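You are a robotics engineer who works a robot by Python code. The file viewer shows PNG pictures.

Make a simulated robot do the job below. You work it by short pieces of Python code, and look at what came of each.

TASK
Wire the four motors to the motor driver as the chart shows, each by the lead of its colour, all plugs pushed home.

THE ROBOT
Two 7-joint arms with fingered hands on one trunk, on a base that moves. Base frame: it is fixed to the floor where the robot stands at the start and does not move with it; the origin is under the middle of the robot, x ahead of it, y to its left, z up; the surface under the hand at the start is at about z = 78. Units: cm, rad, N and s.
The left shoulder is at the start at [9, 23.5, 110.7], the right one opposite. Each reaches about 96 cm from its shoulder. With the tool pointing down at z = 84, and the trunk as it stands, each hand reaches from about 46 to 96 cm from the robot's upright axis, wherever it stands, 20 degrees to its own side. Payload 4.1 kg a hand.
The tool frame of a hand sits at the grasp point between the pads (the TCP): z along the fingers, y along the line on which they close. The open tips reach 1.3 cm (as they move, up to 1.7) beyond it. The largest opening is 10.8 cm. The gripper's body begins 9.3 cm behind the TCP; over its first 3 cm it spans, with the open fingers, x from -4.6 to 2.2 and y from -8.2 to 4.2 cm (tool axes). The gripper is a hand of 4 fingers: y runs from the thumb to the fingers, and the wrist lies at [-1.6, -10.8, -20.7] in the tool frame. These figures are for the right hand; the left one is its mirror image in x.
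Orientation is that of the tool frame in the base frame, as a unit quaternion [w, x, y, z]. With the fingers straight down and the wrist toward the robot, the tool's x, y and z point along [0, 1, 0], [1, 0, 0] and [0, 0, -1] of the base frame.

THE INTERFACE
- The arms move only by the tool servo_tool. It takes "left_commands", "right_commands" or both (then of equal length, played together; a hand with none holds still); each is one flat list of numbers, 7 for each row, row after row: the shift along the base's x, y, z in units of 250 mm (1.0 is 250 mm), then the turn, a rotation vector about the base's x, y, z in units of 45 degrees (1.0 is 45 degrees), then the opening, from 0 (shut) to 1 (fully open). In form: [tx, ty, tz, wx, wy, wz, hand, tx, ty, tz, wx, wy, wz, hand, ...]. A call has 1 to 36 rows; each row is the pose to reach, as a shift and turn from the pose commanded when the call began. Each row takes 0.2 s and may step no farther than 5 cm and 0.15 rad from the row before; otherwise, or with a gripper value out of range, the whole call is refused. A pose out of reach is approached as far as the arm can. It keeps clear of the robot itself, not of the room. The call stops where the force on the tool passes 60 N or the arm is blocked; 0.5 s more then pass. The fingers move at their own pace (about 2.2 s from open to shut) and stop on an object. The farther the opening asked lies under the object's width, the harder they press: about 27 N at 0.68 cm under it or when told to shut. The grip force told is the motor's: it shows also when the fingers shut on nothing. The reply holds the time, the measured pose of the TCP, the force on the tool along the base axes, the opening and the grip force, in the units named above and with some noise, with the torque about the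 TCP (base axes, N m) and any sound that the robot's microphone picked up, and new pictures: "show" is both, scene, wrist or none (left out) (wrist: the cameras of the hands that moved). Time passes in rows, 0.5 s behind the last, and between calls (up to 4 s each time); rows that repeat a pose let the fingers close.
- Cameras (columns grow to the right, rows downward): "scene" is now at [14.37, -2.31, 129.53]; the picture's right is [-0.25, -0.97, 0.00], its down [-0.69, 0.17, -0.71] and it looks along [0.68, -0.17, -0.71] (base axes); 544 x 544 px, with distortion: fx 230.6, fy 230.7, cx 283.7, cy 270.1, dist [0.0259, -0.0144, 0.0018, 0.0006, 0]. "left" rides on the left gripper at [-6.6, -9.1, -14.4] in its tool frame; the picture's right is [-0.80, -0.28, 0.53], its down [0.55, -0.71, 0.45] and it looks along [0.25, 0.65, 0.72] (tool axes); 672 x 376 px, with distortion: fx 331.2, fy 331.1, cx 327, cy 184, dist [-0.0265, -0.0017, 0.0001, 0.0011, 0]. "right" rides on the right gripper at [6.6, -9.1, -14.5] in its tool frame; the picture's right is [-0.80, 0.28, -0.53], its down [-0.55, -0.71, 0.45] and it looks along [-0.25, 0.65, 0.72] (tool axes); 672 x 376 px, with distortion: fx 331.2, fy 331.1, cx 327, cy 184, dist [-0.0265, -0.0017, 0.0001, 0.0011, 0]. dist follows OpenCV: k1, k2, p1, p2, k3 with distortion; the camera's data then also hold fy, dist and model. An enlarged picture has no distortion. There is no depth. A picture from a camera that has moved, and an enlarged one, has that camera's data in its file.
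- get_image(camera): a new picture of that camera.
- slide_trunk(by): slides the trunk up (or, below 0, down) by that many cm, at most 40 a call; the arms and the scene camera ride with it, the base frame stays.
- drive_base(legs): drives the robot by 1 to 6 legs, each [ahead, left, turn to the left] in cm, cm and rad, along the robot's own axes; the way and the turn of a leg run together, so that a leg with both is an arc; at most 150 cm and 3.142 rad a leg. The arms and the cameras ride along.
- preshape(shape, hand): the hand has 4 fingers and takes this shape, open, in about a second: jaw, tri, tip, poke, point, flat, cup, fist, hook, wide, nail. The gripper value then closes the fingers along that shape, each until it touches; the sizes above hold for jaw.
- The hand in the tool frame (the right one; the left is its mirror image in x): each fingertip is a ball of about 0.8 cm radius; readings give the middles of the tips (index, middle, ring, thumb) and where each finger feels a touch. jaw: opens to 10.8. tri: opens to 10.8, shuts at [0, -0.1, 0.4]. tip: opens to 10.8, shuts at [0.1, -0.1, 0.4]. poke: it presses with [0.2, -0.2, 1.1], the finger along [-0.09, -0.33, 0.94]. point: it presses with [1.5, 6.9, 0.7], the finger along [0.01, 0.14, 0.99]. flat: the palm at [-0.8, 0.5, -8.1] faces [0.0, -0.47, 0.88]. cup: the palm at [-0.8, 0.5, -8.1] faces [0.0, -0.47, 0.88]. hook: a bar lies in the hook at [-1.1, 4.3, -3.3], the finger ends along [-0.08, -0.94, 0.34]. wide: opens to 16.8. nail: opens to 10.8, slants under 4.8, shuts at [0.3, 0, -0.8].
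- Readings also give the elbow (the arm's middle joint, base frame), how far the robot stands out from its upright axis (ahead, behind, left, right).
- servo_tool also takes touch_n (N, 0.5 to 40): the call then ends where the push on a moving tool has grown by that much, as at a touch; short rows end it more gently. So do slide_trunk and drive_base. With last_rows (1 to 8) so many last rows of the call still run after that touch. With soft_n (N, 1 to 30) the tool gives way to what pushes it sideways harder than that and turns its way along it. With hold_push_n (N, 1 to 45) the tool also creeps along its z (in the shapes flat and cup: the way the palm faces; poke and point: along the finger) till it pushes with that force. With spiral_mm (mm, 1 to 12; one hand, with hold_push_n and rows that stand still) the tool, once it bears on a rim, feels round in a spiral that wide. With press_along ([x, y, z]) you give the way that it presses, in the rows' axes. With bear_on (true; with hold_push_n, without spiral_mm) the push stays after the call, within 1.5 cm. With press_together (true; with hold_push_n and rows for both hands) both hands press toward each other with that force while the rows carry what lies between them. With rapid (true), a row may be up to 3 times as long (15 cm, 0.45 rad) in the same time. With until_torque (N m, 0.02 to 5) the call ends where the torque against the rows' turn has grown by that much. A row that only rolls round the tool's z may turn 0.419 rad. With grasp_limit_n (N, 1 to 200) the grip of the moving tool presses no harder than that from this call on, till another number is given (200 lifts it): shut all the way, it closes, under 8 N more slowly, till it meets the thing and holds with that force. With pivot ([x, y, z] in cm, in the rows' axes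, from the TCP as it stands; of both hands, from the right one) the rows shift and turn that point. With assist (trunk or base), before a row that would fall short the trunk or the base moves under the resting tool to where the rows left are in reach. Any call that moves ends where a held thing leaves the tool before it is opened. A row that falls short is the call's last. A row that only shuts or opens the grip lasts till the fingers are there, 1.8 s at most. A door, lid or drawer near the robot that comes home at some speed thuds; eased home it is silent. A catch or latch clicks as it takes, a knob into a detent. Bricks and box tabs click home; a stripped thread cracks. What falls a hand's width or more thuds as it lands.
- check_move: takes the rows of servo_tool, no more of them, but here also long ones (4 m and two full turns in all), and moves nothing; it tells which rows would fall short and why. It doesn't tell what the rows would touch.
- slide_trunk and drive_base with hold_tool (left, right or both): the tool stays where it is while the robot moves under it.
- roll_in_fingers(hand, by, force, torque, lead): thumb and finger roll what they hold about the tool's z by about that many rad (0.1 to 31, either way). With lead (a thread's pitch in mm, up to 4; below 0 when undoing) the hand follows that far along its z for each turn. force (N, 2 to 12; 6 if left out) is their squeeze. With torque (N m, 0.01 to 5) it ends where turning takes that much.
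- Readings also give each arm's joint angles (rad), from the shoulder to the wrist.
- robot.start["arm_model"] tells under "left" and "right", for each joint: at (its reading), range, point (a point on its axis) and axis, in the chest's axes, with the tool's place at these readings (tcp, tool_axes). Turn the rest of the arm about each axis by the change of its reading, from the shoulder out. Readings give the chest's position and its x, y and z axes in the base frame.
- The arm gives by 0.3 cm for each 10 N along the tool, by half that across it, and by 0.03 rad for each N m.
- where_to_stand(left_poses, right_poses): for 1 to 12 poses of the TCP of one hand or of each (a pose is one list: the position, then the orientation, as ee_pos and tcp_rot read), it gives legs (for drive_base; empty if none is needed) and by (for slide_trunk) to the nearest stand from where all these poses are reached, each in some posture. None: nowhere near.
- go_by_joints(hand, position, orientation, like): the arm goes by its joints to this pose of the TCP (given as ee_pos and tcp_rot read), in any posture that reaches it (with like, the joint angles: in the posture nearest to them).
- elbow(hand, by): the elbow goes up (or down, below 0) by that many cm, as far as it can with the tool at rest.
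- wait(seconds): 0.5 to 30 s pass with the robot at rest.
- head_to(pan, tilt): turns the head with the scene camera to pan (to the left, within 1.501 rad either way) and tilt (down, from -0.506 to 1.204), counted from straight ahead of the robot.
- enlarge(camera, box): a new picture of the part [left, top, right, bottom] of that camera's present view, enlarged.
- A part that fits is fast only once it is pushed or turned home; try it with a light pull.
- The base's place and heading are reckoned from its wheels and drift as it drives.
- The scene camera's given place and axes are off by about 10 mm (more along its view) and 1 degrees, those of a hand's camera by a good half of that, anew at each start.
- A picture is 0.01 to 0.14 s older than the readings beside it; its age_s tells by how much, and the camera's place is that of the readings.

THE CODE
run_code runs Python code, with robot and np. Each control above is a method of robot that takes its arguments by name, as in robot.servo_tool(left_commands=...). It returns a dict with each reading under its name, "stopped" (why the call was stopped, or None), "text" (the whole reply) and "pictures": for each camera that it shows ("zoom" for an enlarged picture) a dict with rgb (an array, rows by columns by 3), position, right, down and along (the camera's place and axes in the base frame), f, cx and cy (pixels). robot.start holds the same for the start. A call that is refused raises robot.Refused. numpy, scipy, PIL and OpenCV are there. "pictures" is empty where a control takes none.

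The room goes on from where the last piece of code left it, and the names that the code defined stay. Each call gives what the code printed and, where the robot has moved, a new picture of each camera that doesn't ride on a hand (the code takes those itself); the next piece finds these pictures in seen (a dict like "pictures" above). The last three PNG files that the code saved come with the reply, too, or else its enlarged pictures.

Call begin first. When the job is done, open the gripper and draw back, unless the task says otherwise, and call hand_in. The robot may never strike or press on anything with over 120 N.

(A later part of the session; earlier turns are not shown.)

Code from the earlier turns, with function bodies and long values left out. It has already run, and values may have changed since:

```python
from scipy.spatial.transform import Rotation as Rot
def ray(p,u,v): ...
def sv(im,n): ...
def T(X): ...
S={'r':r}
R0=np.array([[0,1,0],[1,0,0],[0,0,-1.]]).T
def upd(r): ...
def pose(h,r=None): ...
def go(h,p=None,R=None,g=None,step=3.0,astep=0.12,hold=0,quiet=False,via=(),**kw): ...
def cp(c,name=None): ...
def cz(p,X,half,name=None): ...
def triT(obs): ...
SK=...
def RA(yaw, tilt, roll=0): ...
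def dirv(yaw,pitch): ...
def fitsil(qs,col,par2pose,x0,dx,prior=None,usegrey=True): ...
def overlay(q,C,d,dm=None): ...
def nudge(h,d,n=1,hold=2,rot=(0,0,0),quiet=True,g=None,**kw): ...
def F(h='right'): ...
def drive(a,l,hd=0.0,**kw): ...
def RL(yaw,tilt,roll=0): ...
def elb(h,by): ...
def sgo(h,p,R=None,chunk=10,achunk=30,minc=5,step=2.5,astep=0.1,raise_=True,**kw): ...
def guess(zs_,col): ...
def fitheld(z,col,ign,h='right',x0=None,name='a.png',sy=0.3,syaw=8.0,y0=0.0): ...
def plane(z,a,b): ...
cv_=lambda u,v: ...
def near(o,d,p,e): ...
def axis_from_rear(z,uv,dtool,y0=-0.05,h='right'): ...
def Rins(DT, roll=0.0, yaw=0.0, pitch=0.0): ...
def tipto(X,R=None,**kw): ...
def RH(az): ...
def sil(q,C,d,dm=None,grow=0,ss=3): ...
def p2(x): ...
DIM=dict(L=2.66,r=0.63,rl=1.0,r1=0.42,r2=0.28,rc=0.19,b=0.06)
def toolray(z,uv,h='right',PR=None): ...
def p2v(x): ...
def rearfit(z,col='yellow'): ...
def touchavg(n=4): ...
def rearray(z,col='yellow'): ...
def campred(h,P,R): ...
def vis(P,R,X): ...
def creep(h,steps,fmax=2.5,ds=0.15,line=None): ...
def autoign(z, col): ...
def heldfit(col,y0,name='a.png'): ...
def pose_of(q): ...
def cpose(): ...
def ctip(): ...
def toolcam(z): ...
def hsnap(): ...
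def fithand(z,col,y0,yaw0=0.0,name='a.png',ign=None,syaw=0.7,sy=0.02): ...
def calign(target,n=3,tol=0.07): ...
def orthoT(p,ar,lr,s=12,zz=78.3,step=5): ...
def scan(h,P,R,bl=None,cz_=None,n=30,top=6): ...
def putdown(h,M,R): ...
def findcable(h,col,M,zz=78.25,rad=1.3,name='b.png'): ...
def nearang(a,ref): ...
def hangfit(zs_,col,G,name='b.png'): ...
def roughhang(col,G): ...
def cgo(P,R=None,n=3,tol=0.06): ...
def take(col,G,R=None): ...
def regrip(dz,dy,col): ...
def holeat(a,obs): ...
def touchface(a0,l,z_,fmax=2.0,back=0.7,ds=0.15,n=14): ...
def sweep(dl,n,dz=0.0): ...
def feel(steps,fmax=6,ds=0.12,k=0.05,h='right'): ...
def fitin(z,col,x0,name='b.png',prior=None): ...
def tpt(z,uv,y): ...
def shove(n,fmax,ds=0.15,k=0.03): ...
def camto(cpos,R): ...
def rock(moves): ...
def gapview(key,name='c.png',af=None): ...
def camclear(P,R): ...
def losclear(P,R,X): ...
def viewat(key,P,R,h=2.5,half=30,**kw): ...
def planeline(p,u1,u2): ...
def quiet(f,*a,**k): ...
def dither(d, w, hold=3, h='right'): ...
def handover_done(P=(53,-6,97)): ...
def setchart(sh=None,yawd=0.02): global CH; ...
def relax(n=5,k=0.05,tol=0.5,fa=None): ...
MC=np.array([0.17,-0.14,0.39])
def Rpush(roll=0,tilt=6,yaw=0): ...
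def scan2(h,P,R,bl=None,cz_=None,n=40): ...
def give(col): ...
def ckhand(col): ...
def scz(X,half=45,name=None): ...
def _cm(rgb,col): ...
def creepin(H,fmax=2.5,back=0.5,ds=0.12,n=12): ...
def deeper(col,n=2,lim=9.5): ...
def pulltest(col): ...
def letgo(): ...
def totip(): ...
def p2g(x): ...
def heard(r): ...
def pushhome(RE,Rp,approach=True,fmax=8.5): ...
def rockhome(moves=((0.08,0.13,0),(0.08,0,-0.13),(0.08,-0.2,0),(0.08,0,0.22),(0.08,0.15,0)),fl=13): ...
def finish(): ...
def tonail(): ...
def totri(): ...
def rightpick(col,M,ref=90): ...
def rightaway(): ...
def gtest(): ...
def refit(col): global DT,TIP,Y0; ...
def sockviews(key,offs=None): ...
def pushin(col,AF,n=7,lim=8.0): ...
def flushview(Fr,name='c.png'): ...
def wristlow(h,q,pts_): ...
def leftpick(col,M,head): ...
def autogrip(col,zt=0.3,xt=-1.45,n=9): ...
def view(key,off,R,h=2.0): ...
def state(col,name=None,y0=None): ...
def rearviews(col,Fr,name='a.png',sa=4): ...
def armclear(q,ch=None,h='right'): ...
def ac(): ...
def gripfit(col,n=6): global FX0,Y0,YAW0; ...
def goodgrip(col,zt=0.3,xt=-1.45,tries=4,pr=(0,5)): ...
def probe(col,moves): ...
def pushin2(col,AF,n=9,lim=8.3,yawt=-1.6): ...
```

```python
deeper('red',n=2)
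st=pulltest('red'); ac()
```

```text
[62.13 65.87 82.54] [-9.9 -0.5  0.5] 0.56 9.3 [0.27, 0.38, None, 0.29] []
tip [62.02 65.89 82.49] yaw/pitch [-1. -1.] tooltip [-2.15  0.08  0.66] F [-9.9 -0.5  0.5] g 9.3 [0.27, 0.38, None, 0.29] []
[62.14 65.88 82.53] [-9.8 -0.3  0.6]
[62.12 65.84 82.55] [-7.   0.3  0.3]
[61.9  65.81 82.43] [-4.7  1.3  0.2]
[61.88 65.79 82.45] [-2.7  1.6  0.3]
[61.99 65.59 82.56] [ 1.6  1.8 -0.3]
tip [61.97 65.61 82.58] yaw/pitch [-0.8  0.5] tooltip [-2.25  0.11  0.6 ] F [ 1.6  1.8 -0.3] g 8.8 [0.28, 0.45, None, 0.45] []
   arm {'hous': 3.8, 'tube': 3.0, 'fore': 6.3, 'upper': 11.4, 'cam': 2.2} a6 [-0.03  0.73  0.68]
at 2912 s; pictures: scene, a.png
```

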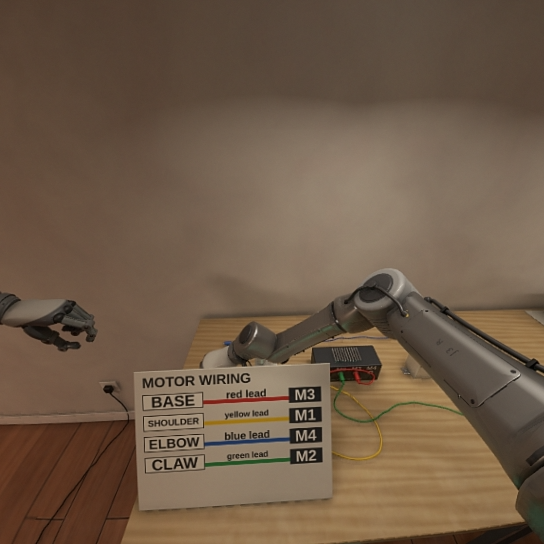

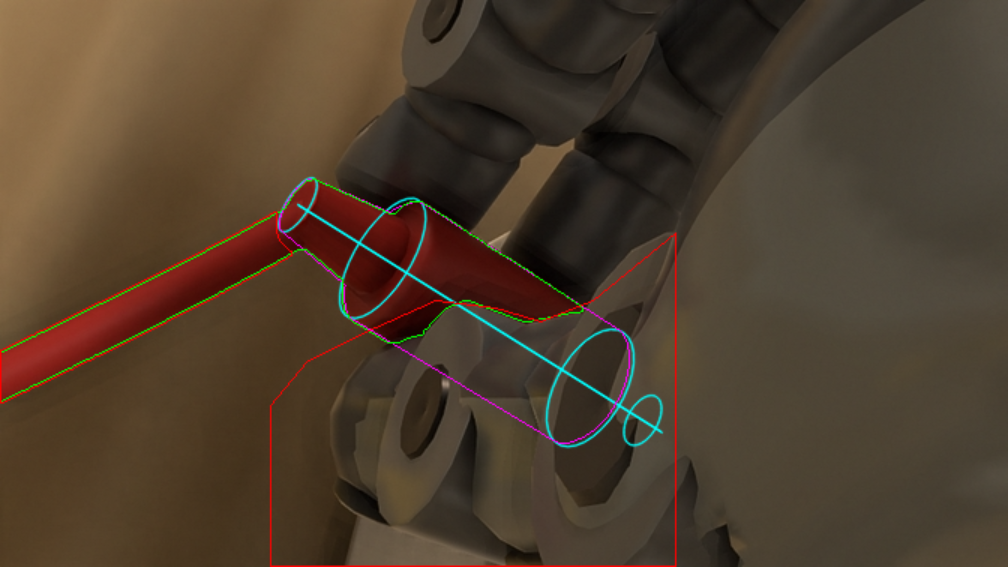

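```python
r=nudge('right',[0.08,0.08,0],hold=3); print(ctip().round(2),F().round(1))
st=state('red',name='a.png')
print(pose('right')[0],cpose()[0], Rot.from_matrix(pose('right')[1]@R0.T).as_euler('ZYX',degrees=True).round(1))
```

```text
[61.97 65.84 82.51] [ 0.4 -0.2 -0.4]
tip [61.96 65.85 82.46] yaw/pitch [-1.4 -0.1] tooltip [-2.25  0.09  0.66] F [ 0.4 -0.2 -0.4] g 9.3 [0.24, 0.39, None, 0.28] []
[59.726 65.72  82.87 ] [59.649 65.906 82.881] [85.2 -6.5 -5.6]
at 2913 s; pictures: scene, a.png
```

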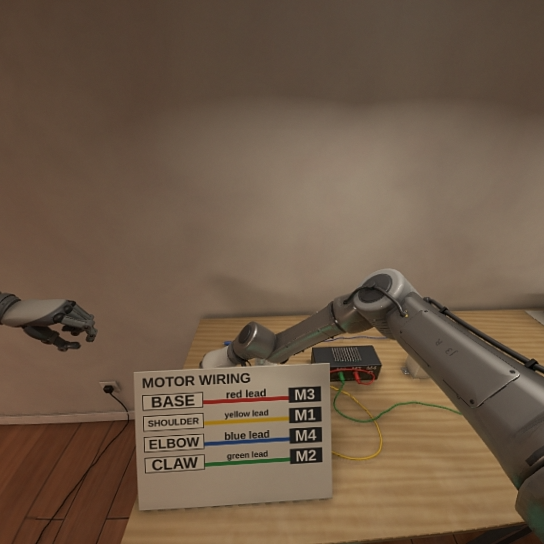

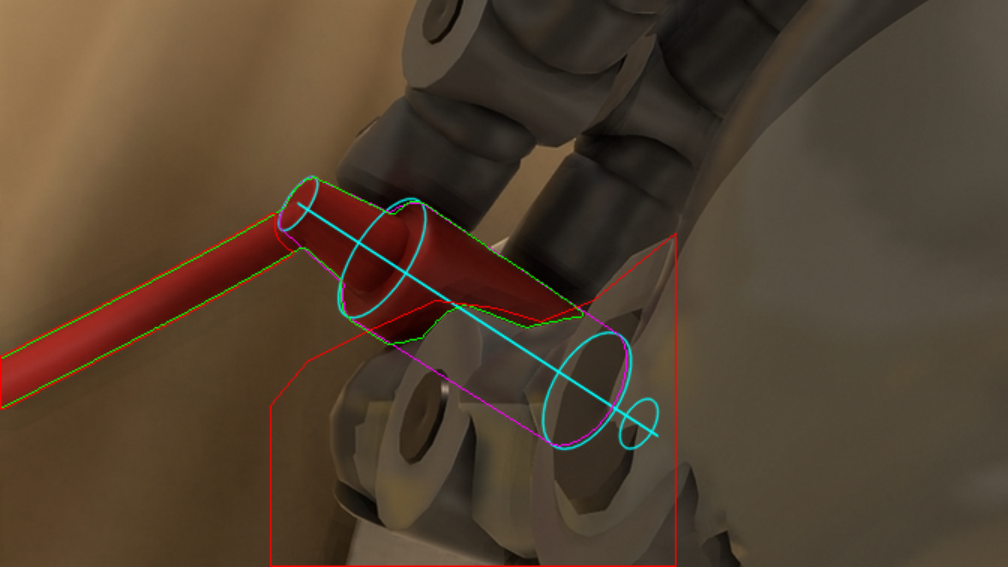

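```python
go('right',g=0.22,hold=3,quiet=True); print(F().round(1))
im0=hsnap()['rgb']
r=nudge('right',[-0.1,-0.3,2.0],n=3,hold=1,touch_n=3); ac()
r=go('right',[59.4,65.4,86.3],Rpush(6,3,-1.6),step=0.8,astep=0.03,touch_n=3,hold=1); ac()
r=go('right',[59.4,65.5,88],Rpush(6,0,-1.6),step=0.8,astep=0.03,touch_n=3,hold=1); ac()
im1=hsnap()['rgb']; sv(np.vstack([im0,im1]),'a.png')
```

```text
[ 0.  -0.2 -0. ]
   arm {'hous': 3.7, 'tube': 3.6, 'fore': 8.2, 'upper': 13.3, 'cam': 1.1} a6 [-0.05  0.73  0.68]
stopped: None t 2917.1
  right P [59.49 65.37 86.19] ypr [88.2 -5.9 -3.1] F [ 0.5 -0.1 -0.5] Tq [-0.01  0.02 -0.02] w 2.28 g 0.0 elb [ 48.  26. 124.]
  >> right joints allow a turn about the tool's z of: [3.316, -1.222]
   arm {'hous': 5.5, 'tube': 5.3, 'fore': 9.7, 'upper': 14.1, 'cam': 1.3} a6 [-0.05  0.73  0.68]
stopped: None t 2918.3
  right P [59.34 65.56 88.14] ypr [88.3 -5.8 -0.1] F [ 0.2  0.6 -0.3] Tq [0.01 0.   0.01] w 2.28 g 0.1 elb [ 48.  27. 126.]
  >> right joints allow a turn about the tool's z of: [3.316, -1.047]
   arm {'hous': 6.8, 'tube': 6.7, 'fore': 11.5, 'upper': 15.2, 'cam': 0.9} a6 [-0.05  0.73  0.68]
at 2918 s; pictures: scene, a.png
```

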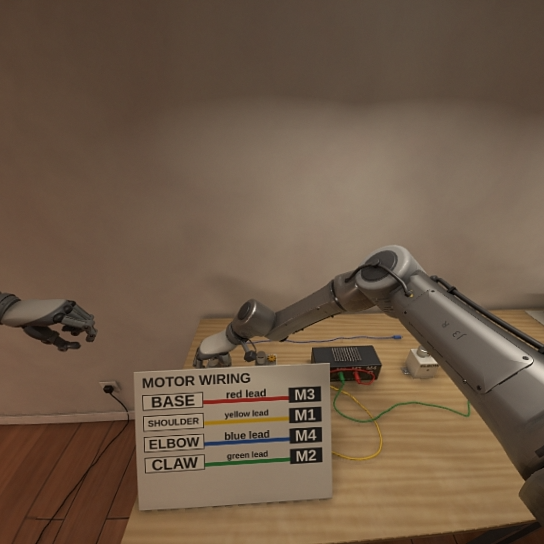

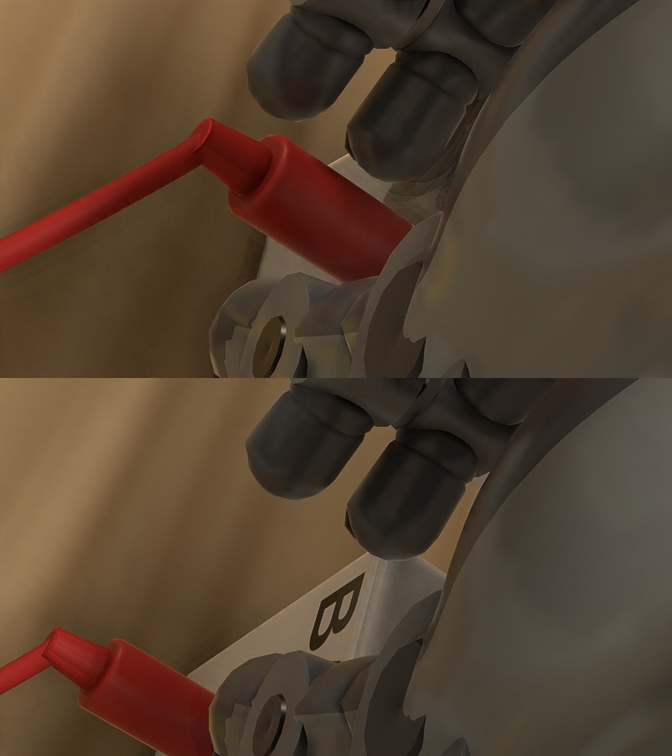

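```python
r=go('right',[60.6,65.6,90],Rpush(6,0,-1.6),step=0.8,touch_n=3,hold=0,quiet=True); ac()
r=go('right',[61.8,65.7,94],Rpush(6,0,-1.6),step=0.8,touch_n=3,hold=0,quiet=True); ac()
r=go('right',[61.8,65.7,99],Rpush(6,0,-1.6),step=1.2,touch_n=3,hold=0,quiet=True); ac()
r=sgo('right',[57.8,52,99],RA(75,0,0),touch_n=4); ac()
totip()
upd(robot.wait(seconds=0.5)); c1=cp('right'); Fr=np.array([61.0,65.85,82.45])
z1=cz(c1,Fr+[-1.6,0,0],34); sv(z1['rgb'],'a.png')
```

```text
arm {'hous': 8.3, 'tube': 8.3, 'fore': 13.1, 'upper': 16.3, 'cam': 1.6} a6 [-0.06  0.73  0.68]
   arm {'hous': 10.2, 'tube': 11.0, 'fore': 16.4, 'upper': 19.0, 'cam': 4.1} a6 [-0.08  0.73  0.68]
   arm {'hous': 12.2, 'tube': 13.7, 'fore': 20.8, 'upper': 23.2, 'cam': 8.1} a6 [-0.13  0.72  0.68]
right [57.8  51.9  99.09] [75.3 -0.  -0.4] elb [ 44.  17. 141.] q [ 1.86  0.71 -2.26  1.78 -0.12  0.12  1.86] {'upper': 32.0, 'fore': 9.3, 'cam': 8.0, 'hand': 5.3} []
   arm {'hous': 8.7, 'tube': 10.3, 'fore': 25.0, 'upper': 32.0, 'cam': 8.0} a6 [-0.09  0.81  0.57]
at 2938 s; pictures: scene, a.png
```

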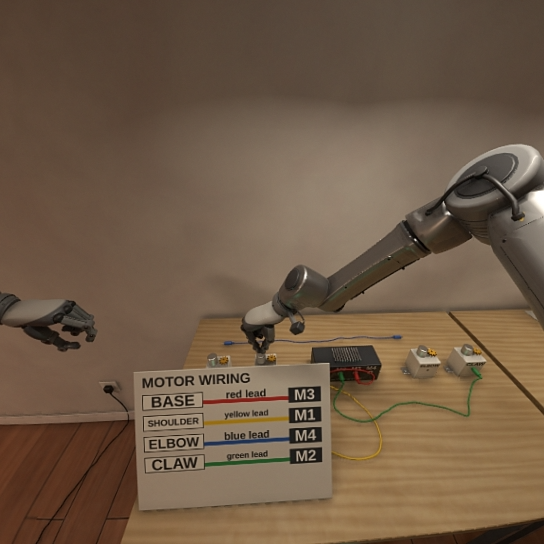

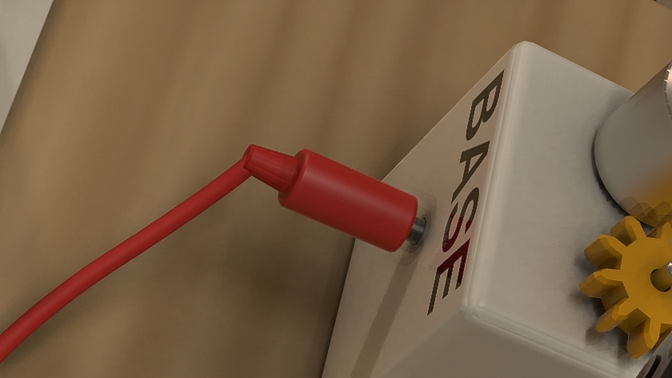

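```python
r=sgo('right',[57.4,67.7,100],RA(60,0,0),touch_n=4,hold=1); ac()
upd(robot.wait(seconds=0.5)); c2=cp('right'); z2=cz(c2,Fr+[-1.6,0,0],34)
zs=[z1,z2]
def p2f(x): return np.array(x[:3]),dirv(x[3],x[4]),DIM
x,e=fitsil(zs,'red',p2f,list(Fr)+[-1,0],[.03,.03,.03,1,1],usegrey=False,prior=lambda x:[(x[3]+1.5)/4,x[4]/4,(x[2]-Fr[2])/0.1]); print('front',x,e)
sv(np.vstack([overlay(z,*p2g(x)) for z in zs]),'a.png'); RE=x[:3]-3.66*dirv(x[3],x[4]); print('rear',RE)
```

```text
right [ 57.56  67.53 100.02] [60.6  0.3 -0.3] elb [ 44.  34. 144.] q [ 2.04  0.31 -2.3   1.68  0.22 -0.1   2.13] {'upper': 30.9, 'fore': 9.1, 'cam': 9.4, 'hand': 4.8} []
   arm {'hous': 8.4, 'tube': 10.1, 'fore': 26.4, 'upper': 30.9, 'cam': 9.4} a6 [-0.13  0.85  0.5 ]
front [61.179 65.599 82.447 -1.247 -0.601] 12.238749642114064
rear [57.52  65.679 82.485]
at 2946 s; pictures: scene, a.png
```

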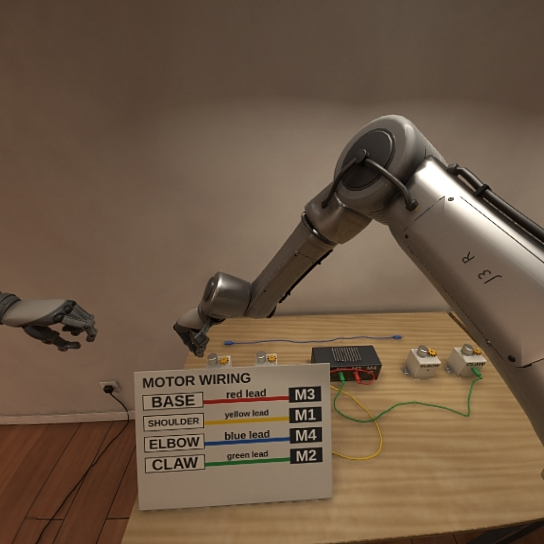

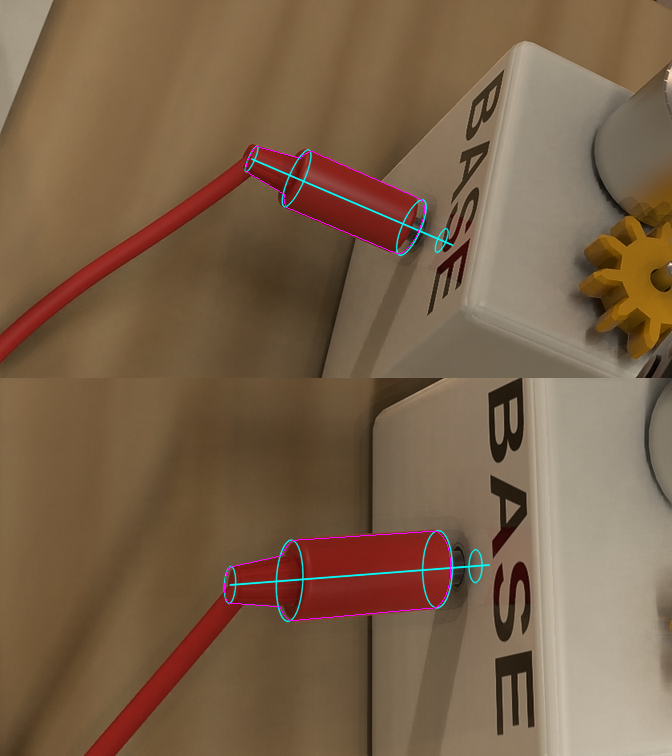

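```python
RE=np.array([57.45,65.8,82.47]); Rp=Rpush(8,0,-1.6); P1=RE+[-1.3,0,0]-Rp@MC; print(P1)
r=sgo('right',[61.8,P1[1],99],Rp,touch_n=4); ac()
if S['r']['right_joint angles'][4]>0.2: elb('right',-2.5); ac()
for p in ([61.8,P1[1],93.5],[60.6,P1[1],90.3],[59.4,P1[1],88.3],[58.4,P1[1],86]):
    r=go('right',p,Rp,step=1.0,touch_n=3,hold=0,quiet=True); cl=ac(); print(pose('right')[0],F().round(1),np.round(r['right_joint angles'],2))
    if r['stopped'] or min(cl.values())<0.3: break
sv(hsnap()['rgb'],'a.png')
```

```text
[56.322 65.88  82.876]
right [61.76 65.78 99.04] [87.9 -8.1 -0.2] elb [ 47.  25. 133.] q [ 1.69  0.45 -2.02  1.35 -0.12  0.37  1.75] {'upper': 22.5, 'fore': 11.3, 'cam': 7.6, 'hand': 8.7} []
   arm {'hous': 11.9, 'tube': 13.3, 'fore': 20.0, 'upper': 22.5, 'cam': 7.6} a6 [-0.16  0.7   0.69]
   arm {'hous': 10.0, 'tube': 10.4, 'fore': 15.2, 'upper': 17.8, 'cam': 3.5} a6 [-0.1   0.71  0.7 ]
[61.809 66.122 93.51 ] [-0.9 -0.3 -0.3] [ 1.58  0.39 -2.01  1.27 -0.13  0.36  1.68]
   arm {'hous': 8.2, 'tube': 8.1, 'fore': 12.4, 'upper': 15.8, 'cam': 1.4} a6 [-0.06  0.71  0.71]
[60.492 66.042 90.26 ] [ 0.1 -0.5 -0.6] [ 1.52  0.39 -2.    1.28 -0.14  0.32  1.65]
   arm {'hous': 6.7, 'tube': 6.4, 'fore': 10.7, 'upper': 14.7, 'cam': 1.0} a6 [-0.05  0.71  0.7 ]
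[59.264 65.694 88.35 ] [ 0.4 -0.4 -0.5] [ 1.49  0.38 -2.01  1.3  -0.16  0.28  1.64]
   arm {'hous': 5.7, 'tube': 4.9, 'fore': 8.5, 'upper': 13.0, 'cam': 1.4} a6 [-0.03  0.71  0.71]
[58.516 65.954 86.02 ] [0.  0.1 0.5] [ 1.44  0.36 -2.    1.29 -0.17  0.25  1.61]
at 2956 s; pictures: scene, a.png
```

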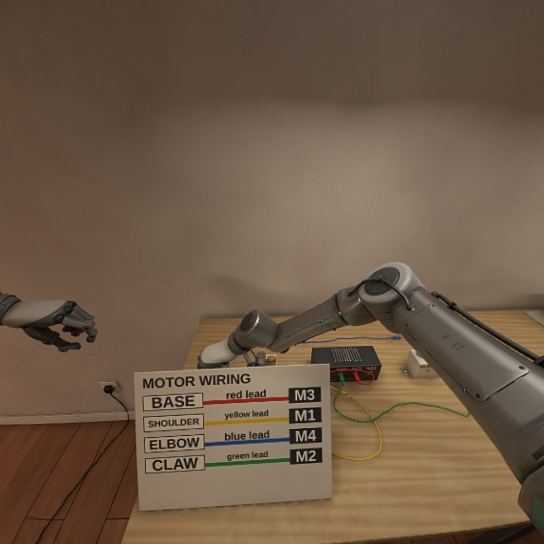

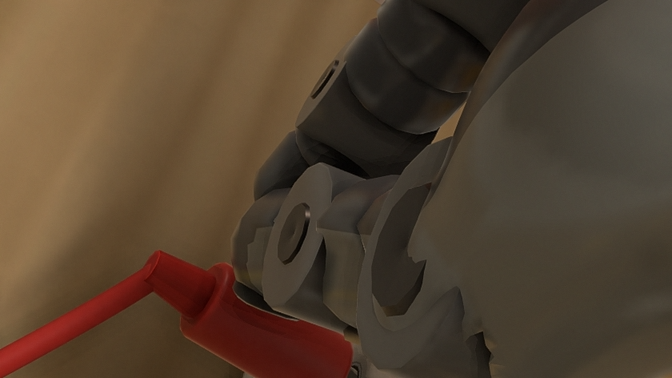

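```python
for p in ([57.3,P1[1],84.8],[56.5,P1[1],84.1],[56.3,P1[1],83.5]):
    r=go('right',p,Rp,step=0.4,touch_n=2.5,hold=1,quiet=True); cl=ac(); print(pose('right')[0],F().round(1),np.round(r['right_joint angles'],2))
    if r['stopped'] or min(cl.values())<-0.3: break
sv(hsnap()['rgb'],'a.png')
```

```text
arm {'hous': 4.5, 'tube': 3.7, 'fore': 7.3, 'upper': 12.4, 'cam': 1.0} a6 [-0.01  0.71  0.71]
[57.358 65.837 84.83 ] [-0.4 -0.2  0.3] [ 1.42  0.36 -2.    1.31 -0.18  0.22  1.6 ]
   arm {'hous': 3.7, 'tube': 3.0, 'fore': 6.7, 'upper': 12.0, 'cam': 0.7} a6 [-0.01  0.71  0.71]
[56.412 65.763 84.07 ] [ 0.5  0.3 -0.1] [ 1.41  0.36 -2.01  1.32 -0.18  0.21  1.6 ]
   arm {'hous': 3.5, 'tube': 2.6, 'fore': 6.1, 'upper': 11.6, 'cam': 0.7} a6 [-0.01  0.71  0.7 ]
[56.392 65.996 83.53 ] [-0.4 -0.1  0.5] [ 1.4   0.35 -2.01  1.32 -0.18  0.19  1.6 ]
at 2960 s; pictures: scene, a.png
```

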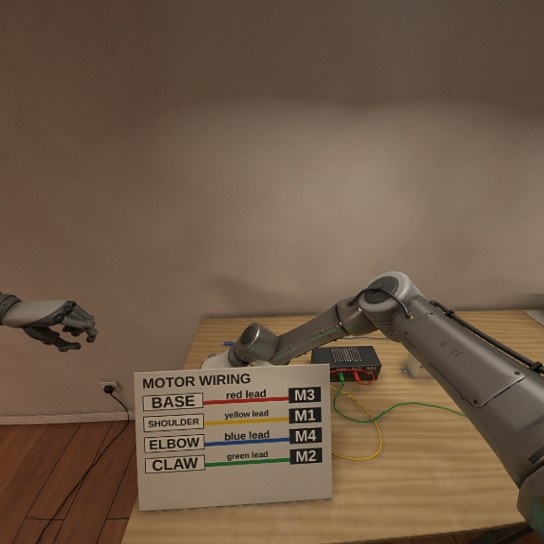

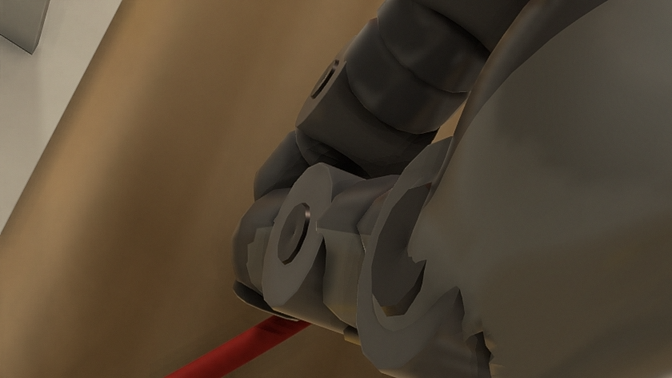

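```python
ok=pushhome(RE,Rp,approach=False); ac(); print(ok)
sv(hsnap()['rgb'],'a.png')
```

```text
at [56.246 65.927 82.859] want [56.322 65.88  82.876]
[56.39 65.84 82.81] [0.1 0.2 0.2] []
[56.43 65.92 82.85] [-0.2  0.2 -0.1] []
[56.59 65.95 82.86] [ 0.1 -0.1 -0.4] []
[56.67 65.91 82.85] [-0.  -0.2 -0.2] []
[56.79 65.79 82.72] [-0.3 -0.1 -0.2] []
[57.16 65.85 82.91] [-1.3  0.4  0.2] []
[57.   65.79 82.79] [-3.5 -0.  -0. ] []
[57.13 65.85 82.93] [-5.9 -0.   0.1] []
[57.13 65.81 82.92] [-8.7  0.3 -0.3] []
   arm {'hous': 4.5, 'tube': 2.7, 'fore': 5.4, 'upper': 10.6, 'cam': 1.8} a6 [0.01 0.71 0.7 ]
False
at 2977 s; pictures: scene, a.png
```

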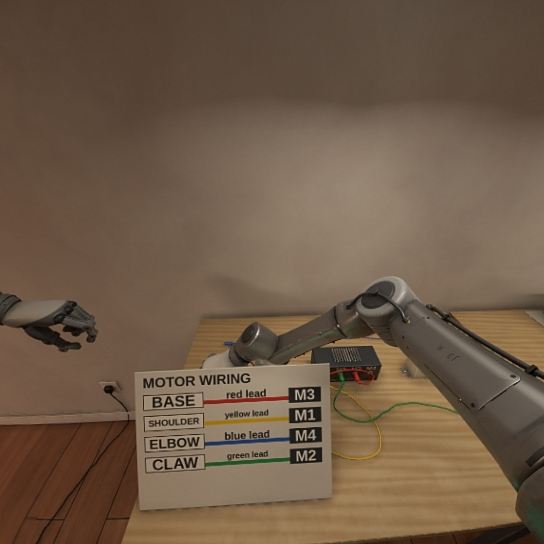

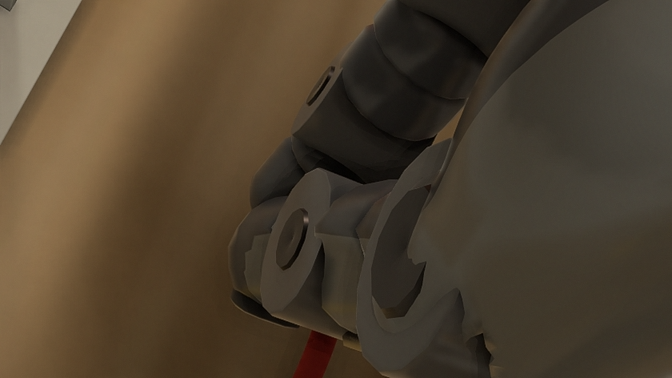

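```python
ok=rockhome(); print(ok); ac()
```

```text
[0.08 0.13 0.  ] [57.16 66.08 82.74] [-8.7  0.4  0.3] []
[ 0.08  0.   -0.13] [57.17 66.09 82.66] [-8.9  0.9 -0. ] []
[ 0.08 -0.2   0.  ] [57.43 65.81 82.58] [-9.   0.4  0.4] []
[0.08 0.   0.22] [57.45 65.95 82.84] [-8.2  0.3 -0.2] []
[0.08 0.15 0.  ] [57.59 66.06 82.8 ] [-7.5  0.4 -0.2] ['heard: snap']
True
   arm {'hous': 4.8, 'tube': 3.0, 'fore': 5.5, 'upper': 10.5, 'cam': 2.2} a6 [0.02 0.71 0.7 ]
at 2983 s; pictures: scene
```

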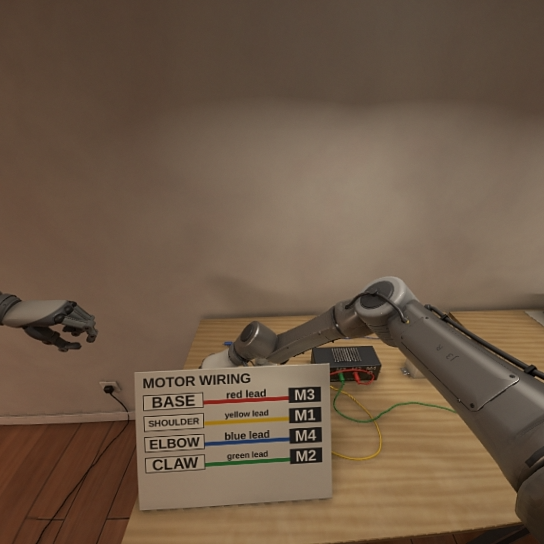

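```python
shove(3,11,ds=0.12,k=0)
r=nudge('right',[-1.1,0,0],n=3,hold=1); ac(); print(pose('right')[0],F().round(1))
l0=pose('right')[0][1]
for p in ([56.9,l0,84.1],[57.5,l0,84.9],[58.5,l0,86],[59.5,l0,88.3],[60.7,l0,90.3],[61.8,l0,93.5],[61.8,l0,99]):
    r=go('right',p,Rp,step=0.8,touch_n=3,hold=0,quiet=True); cl=ac(); print(pose('right')[0],F().round(1))
    if r['stopped'] or min(cl.values())<0: break
```

```text
[57.67 66.02 82.83] [-9.3  0.2  0. ] 0.0 24.8 None []
[57.69 66.04 82.84] [-10.9  -1.   -0. ] 0.0 25.1 None []
[57.7  66.02 82.9 ] [-13.   -0.9   0.2] 0.0 24.7 None []
   arm {'hous': 4.4, 'tube': 2.9, 'fore': 5.7, 'upper': 10.8, 'cam': 1.7} a6 [0.01 0.71 0.71]
[57.185 65.878 82.8  ] [-0.2  0.1  0. ]
   arm {'hous': 4.0, 'tube': 3.2, 'fore': 6.8, 'upper': 11.9, 'cam': 0.9} a6 [-0.01  0.71  0.7 ]
[56.927 65.957 84.21 ] [ 0.8  0.5 -0.8]
   arm {'hous': 4.6, 'tube': 3.8, 'fore': 7.6, 'upper': 12.5, 'cam': 1.0} a6 [-0.01  0.71  0.7 ]
[57.398 65.966 85.03 ] [ 1.3 -0.  -0.3]
   arm {'hous': 5.8, 'tube': 4.9, 'fore': 8.5, 'upper': 13.0, 'cam': 1.4} a6 [-0.01  0.71  0.71]
[58.711 65.747 85.98 ] [ 0.2 -0.2 -0.3]
   arm {'hous': 6.8, 'tube': 6.4, 'fore': 10.7, 'upper': 14.5, 'cam': 1.1} a6 [-0.03  0.71  0.7 ]
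[59.396 65.932 88.07 ] [-0.5 -0.   0.7]
   arm {'hous': 8.2, 'tube': 8.1, 'fore': 12.7, 'upper': 16.0, 'cam': 1.5} a6 [-0.05  0.71  0.7 ]
[60.551 65.794 90.3  ] [ 0.7 -0.9  0.6]
   arm {'hous': 10.1, 'tube': 10.6, 'fore': 15.6, 'upper': 18.1, 'cam': 3.9} a6 [-0.08  0.71  0.7 ]
[61.943 65.953 93.62 ] [ 0.5 -0.6  0.2]
   arm {'hous': 11.9, 'tube': 13.3, 'fore': 20.2, 'upper': 22.5, 'cam': 7.7} a6 [-0.14  0.71  0.7 ]
[61.897 65.91  99.02 ] [-0.   1.  -0.3]
at 2998 s; pictures: scene
```

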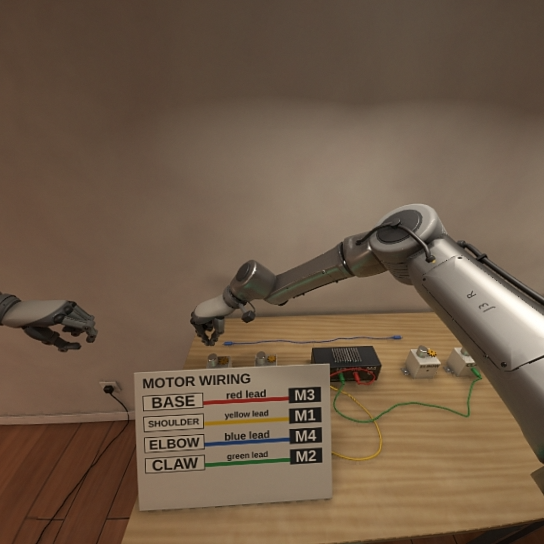

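```python
Fr=np.array([61.5,65.75,82.45]); Rv=RA(90,0,-15); print(camto([Fr[0]-2.0,Fr[1]-8.4,109.5],Rv))
z=flushview(Fr,'a.png'); ac()
sv(cp('right')['rgb'],'b.png')
```

```text
[66.124 62.369 93.599]
right [65.98 62.41 93.57] [90.3 15.1  0.1] elb [ 47.  35. 132.] q [ 1.76  0.18 -2.32  0.92 -0.18  0.72  1.93] {'upper': 20.1, 'fore': 13.0, 'cam': 9.4, 'hand': 13.1} []
   arm {'hous': 16.7, 'tube': 17.7, 'fore': 18.4, 'upper': 20.1, 'cam': 9.4} a6 [-0.36  0.87  0.35]
at 3002 s; pictures: scene, a.png, b.png
```

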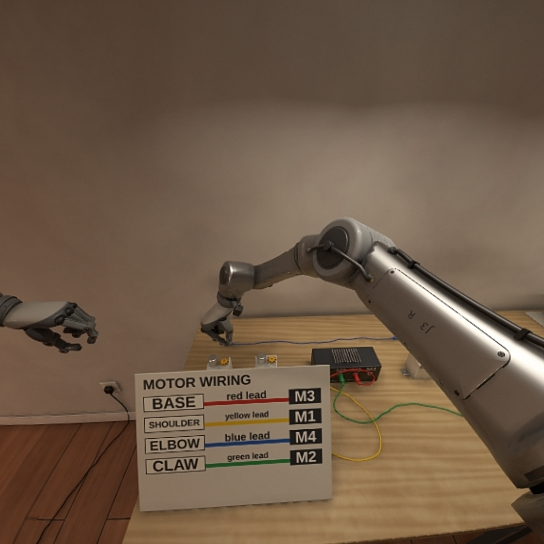

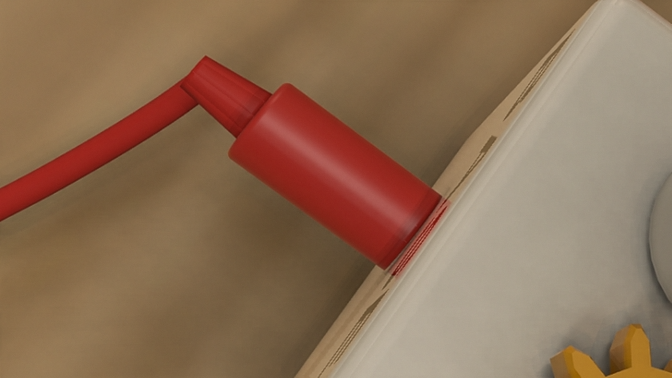

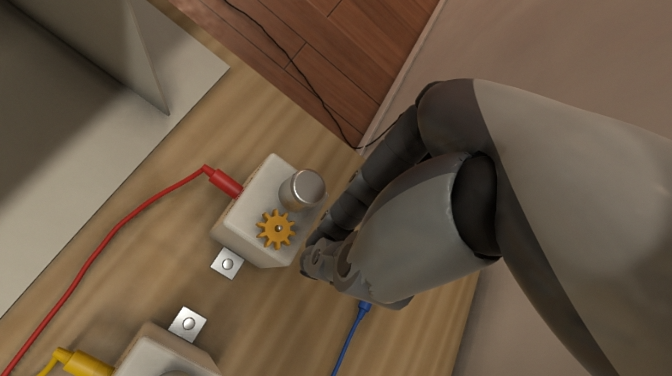

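```python
r=sgo('right',[63,55,100],RA(80,0,0),touch_n=5); ac()
r=sgo('left',[54,86,118],RL(-50,0),touch_n=5)
r=upd(robot.slide_trunk(by=9)); print(pose('right')[0],pose('left')[0])
r=sgo('right',[60,48,106],RA(70,0,0),touch_n=5); ac()
```

```text
right [62.98 55.02 99.78] [79.9  0.   0.1] elb [ 46.  19. 138.] q [ 1.76  0.63 -2.12  1.47 -0.31  0.38  1.99] {'upper': 28.5, 'fore': 13.3, 'cam': 9.9, 'hand': 10.5} []
   arm {'hous': 14.9, 'tube': 16.1, 'fore': 23.2, 'upper': 28.5, 'cam': 9.9} a6 [-0.27  0.79  0.55]
left [ 53.93  86.15 117.81] [-50.1  -0.1  -0.5] elb [ 18. 109. 142.] q [ 1.79  1.72 -1.87  1.8  -0.84  0.85  2.39] {'upper': 41.3, 'fore': 29.6, 'cam': 29.2, 'hand': 18.2} []
[ 62.978  55.094 108.53 ] [ 54.007  86.037 126.86 ]
right [ 60.07  47.84 106.14] [70.1  0.2 -0.1] elb [ 44.  14. 148.] q [ 1.76  0.78 -2.22  1.7  -0.37  0.15  2.09] {'upper': 39.4, 'fore': 16.5, 'cam': 15.3, 'hand': 10.8} []
   arm {'hous': 17.1, 'tube': 18.4, 'fore': 32.4, 'upper': 39.4, 'cam': 15.3} a6 [-0.23  0.82  0.52]
at 3019 s; pictures: scene
```

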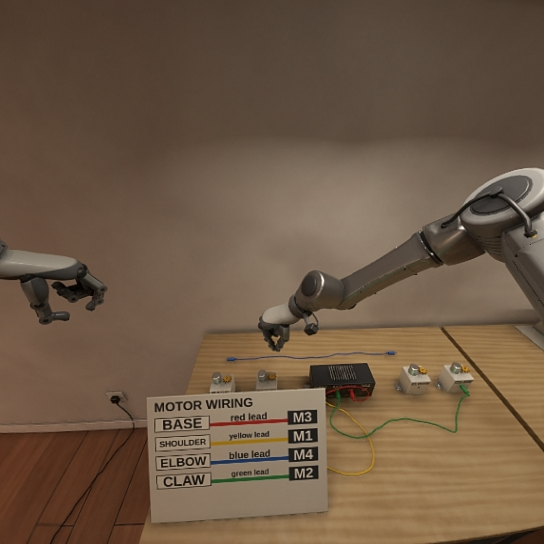

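```python
r=drive(-2,7,0.004)
print(pose('right')[0],pose('left')[0],S['r'].get('chest'))
r=upd(robot.head_to(pan=0.0,tilt=0.7))
```

```text
stopped: None t 3022.2
  left P [ 51.99  43.07 126.98] ypr [-50.7   0.1  -0.5] F [ 0.2 -0.7 -0.1] Tq [-0.02 -0.01  0.02] w 2.4 g 0.1 elb [ 16.  66. 151.]
  right P [ 57.84   4.71 106.1 ] ypr [69.6  0.1 -0. ] F [ 0.1 -0.  -0.4] Tq [-0.01 -0.03 -0.01] w 0.0 g 24.8 elb [ 42. -29. 148.]
base [-2.154  7.466  0.004]
[ 57.838   4.709 106.1  ] [ 51.991  43.07  126.98 ] None
at 3023 s; pictures: scene
```

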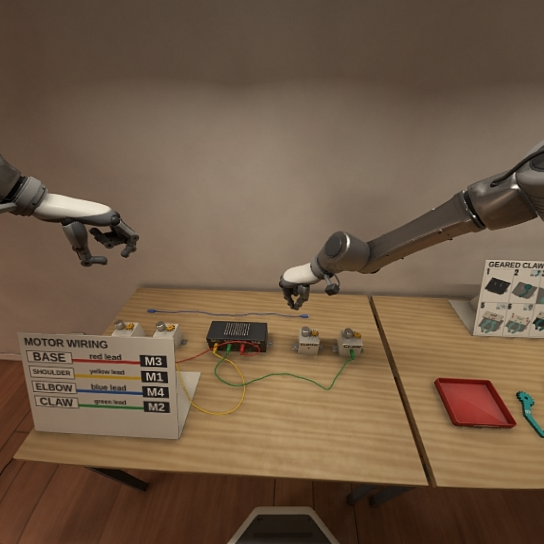

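```python
r=robot.enlarge(camera='scene',box=[130,280,400,440]); sv(r['pictures']['zoom']['rgb'],'a.png')
```

```text
at 3023 s; pictures: a.png
```

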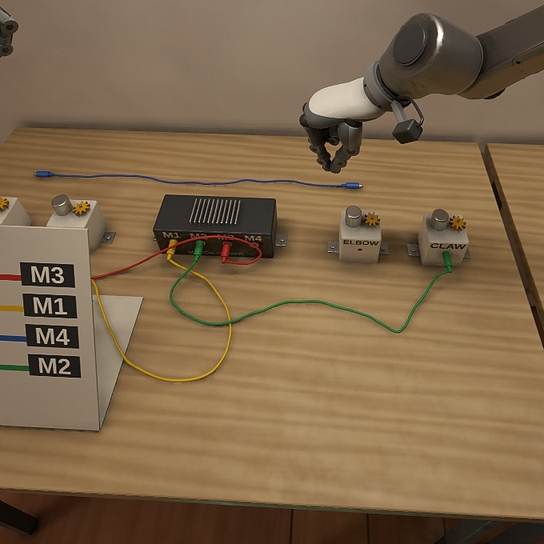

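```python
r=sgo('right',[54,8,100],RA(75,0,0),touch_n=5,hold=1); upd(robot.wait(seconds=0.5))
pA=cp('right'); zA=cz(pA,[57,24,82],110,'a.png'); sv(pA['rgb'],'b.png')
r=sgo('right',[54,22,104],RA(60,0,-10),touch_n=5,hold=1); upd(robot.wait(seconds=0.5))
pB=cp('right'); zB=cz(pB,[57,24,82],110,'c.png')
```

```text
right [ 53.85   8.2  100.08] [75.2  0.3  0. ] elb [ 44. -27. 143.] q [ 1.66  0.68 -2.21  1.71 -0.4   0.06  2.03] {'upper': 64.3, 'fore': 34.5, 'cam': 35.3, 'hand': 24.4} []
right [ 54.09  21.99 103.9 ] [59.9 10.2 -0.1] elb [ 41.  -5. 152.] q [ 2.05  0.2  -2.44  1.58  0.04  0.06  2.4 ] {'upper': 55.2, 'fore': 22.7, 'cam': 21.6, 'hand': 12.2} []
at 3035 s; pictures: scene, a.png, b.png, c.png
```

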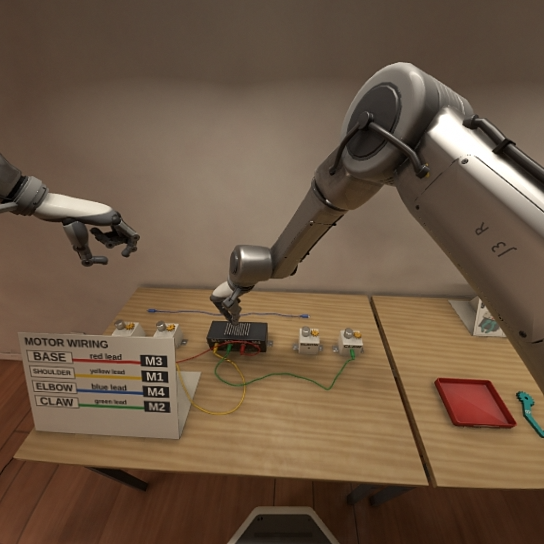

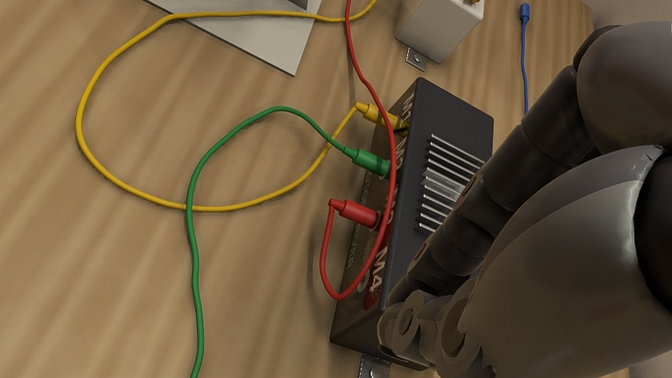

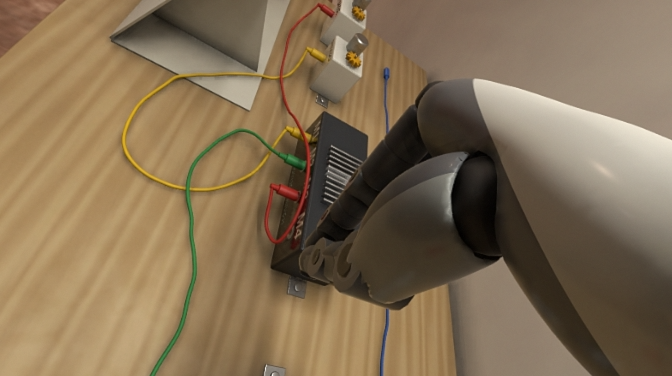

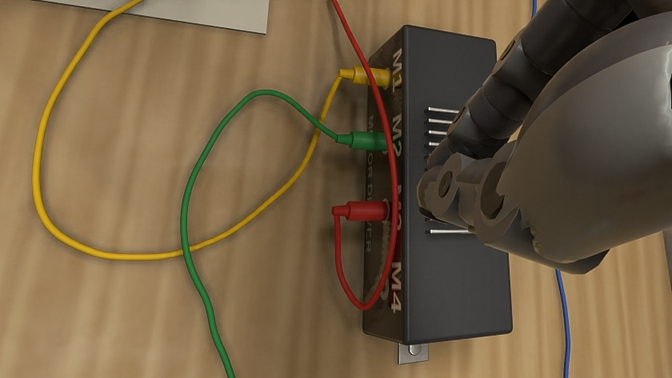

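```python
from scipy.optimize import least_squares
from scipy.interpolate import splprep,splev,CubicSpline
def rayT(p,u,v):
    o,d=ray(p,u,v); return T(o),T(d)
# pixel tracks along the red cable
tA=np.array([(332,205),(326,235),(322,262),(326,285),(338,297),(352,287),(368,262),(382,232),(392,195),(393,160),(388,128),(378,100),(362,78),(351,50),(347,20)],float)
tB=np.array([(338,213),(338,240),(339,270),(347,292),(364,307),(378,296),(387,270),(393,235),(394,195),(392,160),(386,120),(376,85),(362,50),(345,20),(333,0)],float)
def dense(t,n=200):
    s=np.r_[0,np.cumsum(np.linalg.norm(np.diff(t,axis=0),axis=1))]; return CubicSpline(s,t)(np.linspace(0,s[-1],n))
dA=dense(tA,40); dB=dense(tB,400)
for (u,v) in dA:
    o1,d1=rayT(zA,u,v); res=[]
    for (u2,v2) in dB:
        o2,d2=rayT(zB,u2,v2); n=np.cross(d1,d2); dist=(o2-o1)@n/np.linalg.norm(n)
        t=np.linalg.lstsq(np.c_[d1,-d2],o2-o1,rcond=None)[0]; res.append((dist,o1+t[0]*d1))
    ds=np.array([x[0] for x in res]); idx=np.nonzero(ds[1:]*ds[:-1]<0)[0]
    print(int(u),int(v),[res[i][1].round(1) for i in idx if 76<res[i][1][2]<92])
```

```text
332 205 []
330 214 [array([57. , 22.2, 81.2])]
328 225 [array([57.2, 21.7, 80.5])]
325 235 [array([57.3, 20.9, 80.4])]
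323 245 [array([56.9, 19.5, 81.3])]
322 255 [array([57. , 18.8, 81.2])]
321 265 [array([57.2, 18.2, 81. ])]
322 275 [array([57.4, 17.5, 80.9])]
326 286 [array([57.8, 16.9, 81. ])]
333 295 [array([58.2, 16.2, 81.3])]
341 296 [array([58.6, 16.1, 81.9])]
350 288 [array([58.8, 16.4, 82.7])]
357 280 [array([58.8, 16.7, 83.5])]
362 271 [array([58.9, 17.2, 84.1])]
367 262 [array([59. , 17.7, 84.4])]
372 253 [array([59.3, 18.6, 84.1])]
376 244 [array([59.8, 19.6, 83.7]), array([62.5, 23. , 78. ])]
380 235 []
384 225 []
387 215 []
390 205 []
391 195 []
393 185 []
393 174 [array([56.4, 19.4, 91.7]), array([58.5, 22.7, 87.6])]
393 164 [array([58.9, 24.4, 86.5])]
392 154 [array([59.2, 26.1, 85.6])]
391 144 [array([59.3, 27.5, 84.9])]
389 134 [array([59.2, 28.7, 84.5])]
387 123 [array([59. , 29.9, 84.2])]
384 113 [array([58.8, 31. , 83.9])]
380 104 [array([58.6, 32.4, 83.3])]
375 95 [array([58.4, 33.9, 82.4])]
368 87 [array([58.1, 35.4, 81.5])]
362 79 [array([57.7, 36.8, 80.7])]
357 70 [array([57.2, 37.9, 80.4])]
353 60 []
351 50 []
349 40 []
347 30 []
347 20 []
at 3035 s; pictures: none, as the robot has not moved
```

```python
print(S['r']['right_fingertips'])
# driver top corners in A and B
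def t2(a,b):
    X,e=triT([(zA,*a),(zB,*b)]); return X.round(2),e
print('top front left',t2((420,77),(405,26)))
print('top back left',t2((493,117),(495,41)))
print('M3 rear',t2((331,203),(335,212)))
print('M2 rear',t2((346,151),(337,138)))
print('M1 rear',t2((357,105),(341,73)))
print('bottom front right',t2((331,340),(363,336)))
```

```text
[[0.17, 0.08, 0.44], [-0.92, -0.32, -6.19], [-2.71, -0.54, -7.08], [0.12, -0.77, 0.26]]
top front left (array([60.55, 34.69, 85.77]), array([0.05, 0.05]))
top back left (array([68.05, 34.36, 85.97]), array([0.01, 0.01]))
M3 rear (array([56.33, 22.14, 82.69]), array([0.01, 0.01]))
M2 rear (array([56.63, 27.08, 82.52]), array([0.12, 0.12]))
M1 rear (array([56.82, 31.76, 82.67]), array([0.05, 0.05]))
bottom front right (array([59.41, 13.98, 79.19]), array([0.06, 0.06]))
at 3035 s; pictures: none, as the robot has not moved
```

```python
SK['M3']=np.array([60.1,22.1,82.45]); SK['M4']=np.array([60.0,17.3,82.45]); SK['SHOULDER']=np.array([60.9,51.3,82.4]); setchart()
Rl=RA(15,0,33); C=np.array([57.1,19.0,81.2]); Pc=C+0.8*Rl[:,2]
print(Pc,Rl.round(2))
r=sgo('right',[52,14,100],RA(35,0,15),touch_n=5)
r=go('right',g=0.14,hold=3,quiet=True)
r=sgo('right',Pc-Rl[:,2]*9,Rl,touch_n=4,hold=1); upd(robot.wait(seconds=0.5))
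pC=cp('right'); zC=cz(pC,[57.5,19.5,82],70,'a.png'); sv(pC['rgb'],'b.png'); print(S['r']['right_fingertips'])
```

```text
[57.521 19.113 80.529] [[-0.26  0.81  0.53]
 [ 0.97  0.22  0.14]
 [ 0.    0.54 -0.84]]
right [ 51.95  13.86 100.08] [ 34.9 -15.2  -0. ] elb [ 45. -21. 139.] q [ 1.62  0.52 -2.22  2.05 -0.08 -0.98  2.26] {'upper': 59.9, 'fore': 28.9, 'cam': 26.4, 'hand': 20.6} []
right [52.85 17.96 88.05] [ 15.1 -33.3  -0.2] elb [ 41. -16. 119.] q [ 1.15  0.21 -2.16  1.61 -0.26 -1.48  2.34] {'upper': 46.6, 'fore': 20.1, 'cam': 15.8, 'hand': 17.0} []
[[0.01, 1.39, 0.59], [-0.91, -0.39, -5.07], [-2.68, -0.78, -5.9], [0.03, -1.55, 0.27]]
at 3048 s; pictures: scene, a.png, b.png
```

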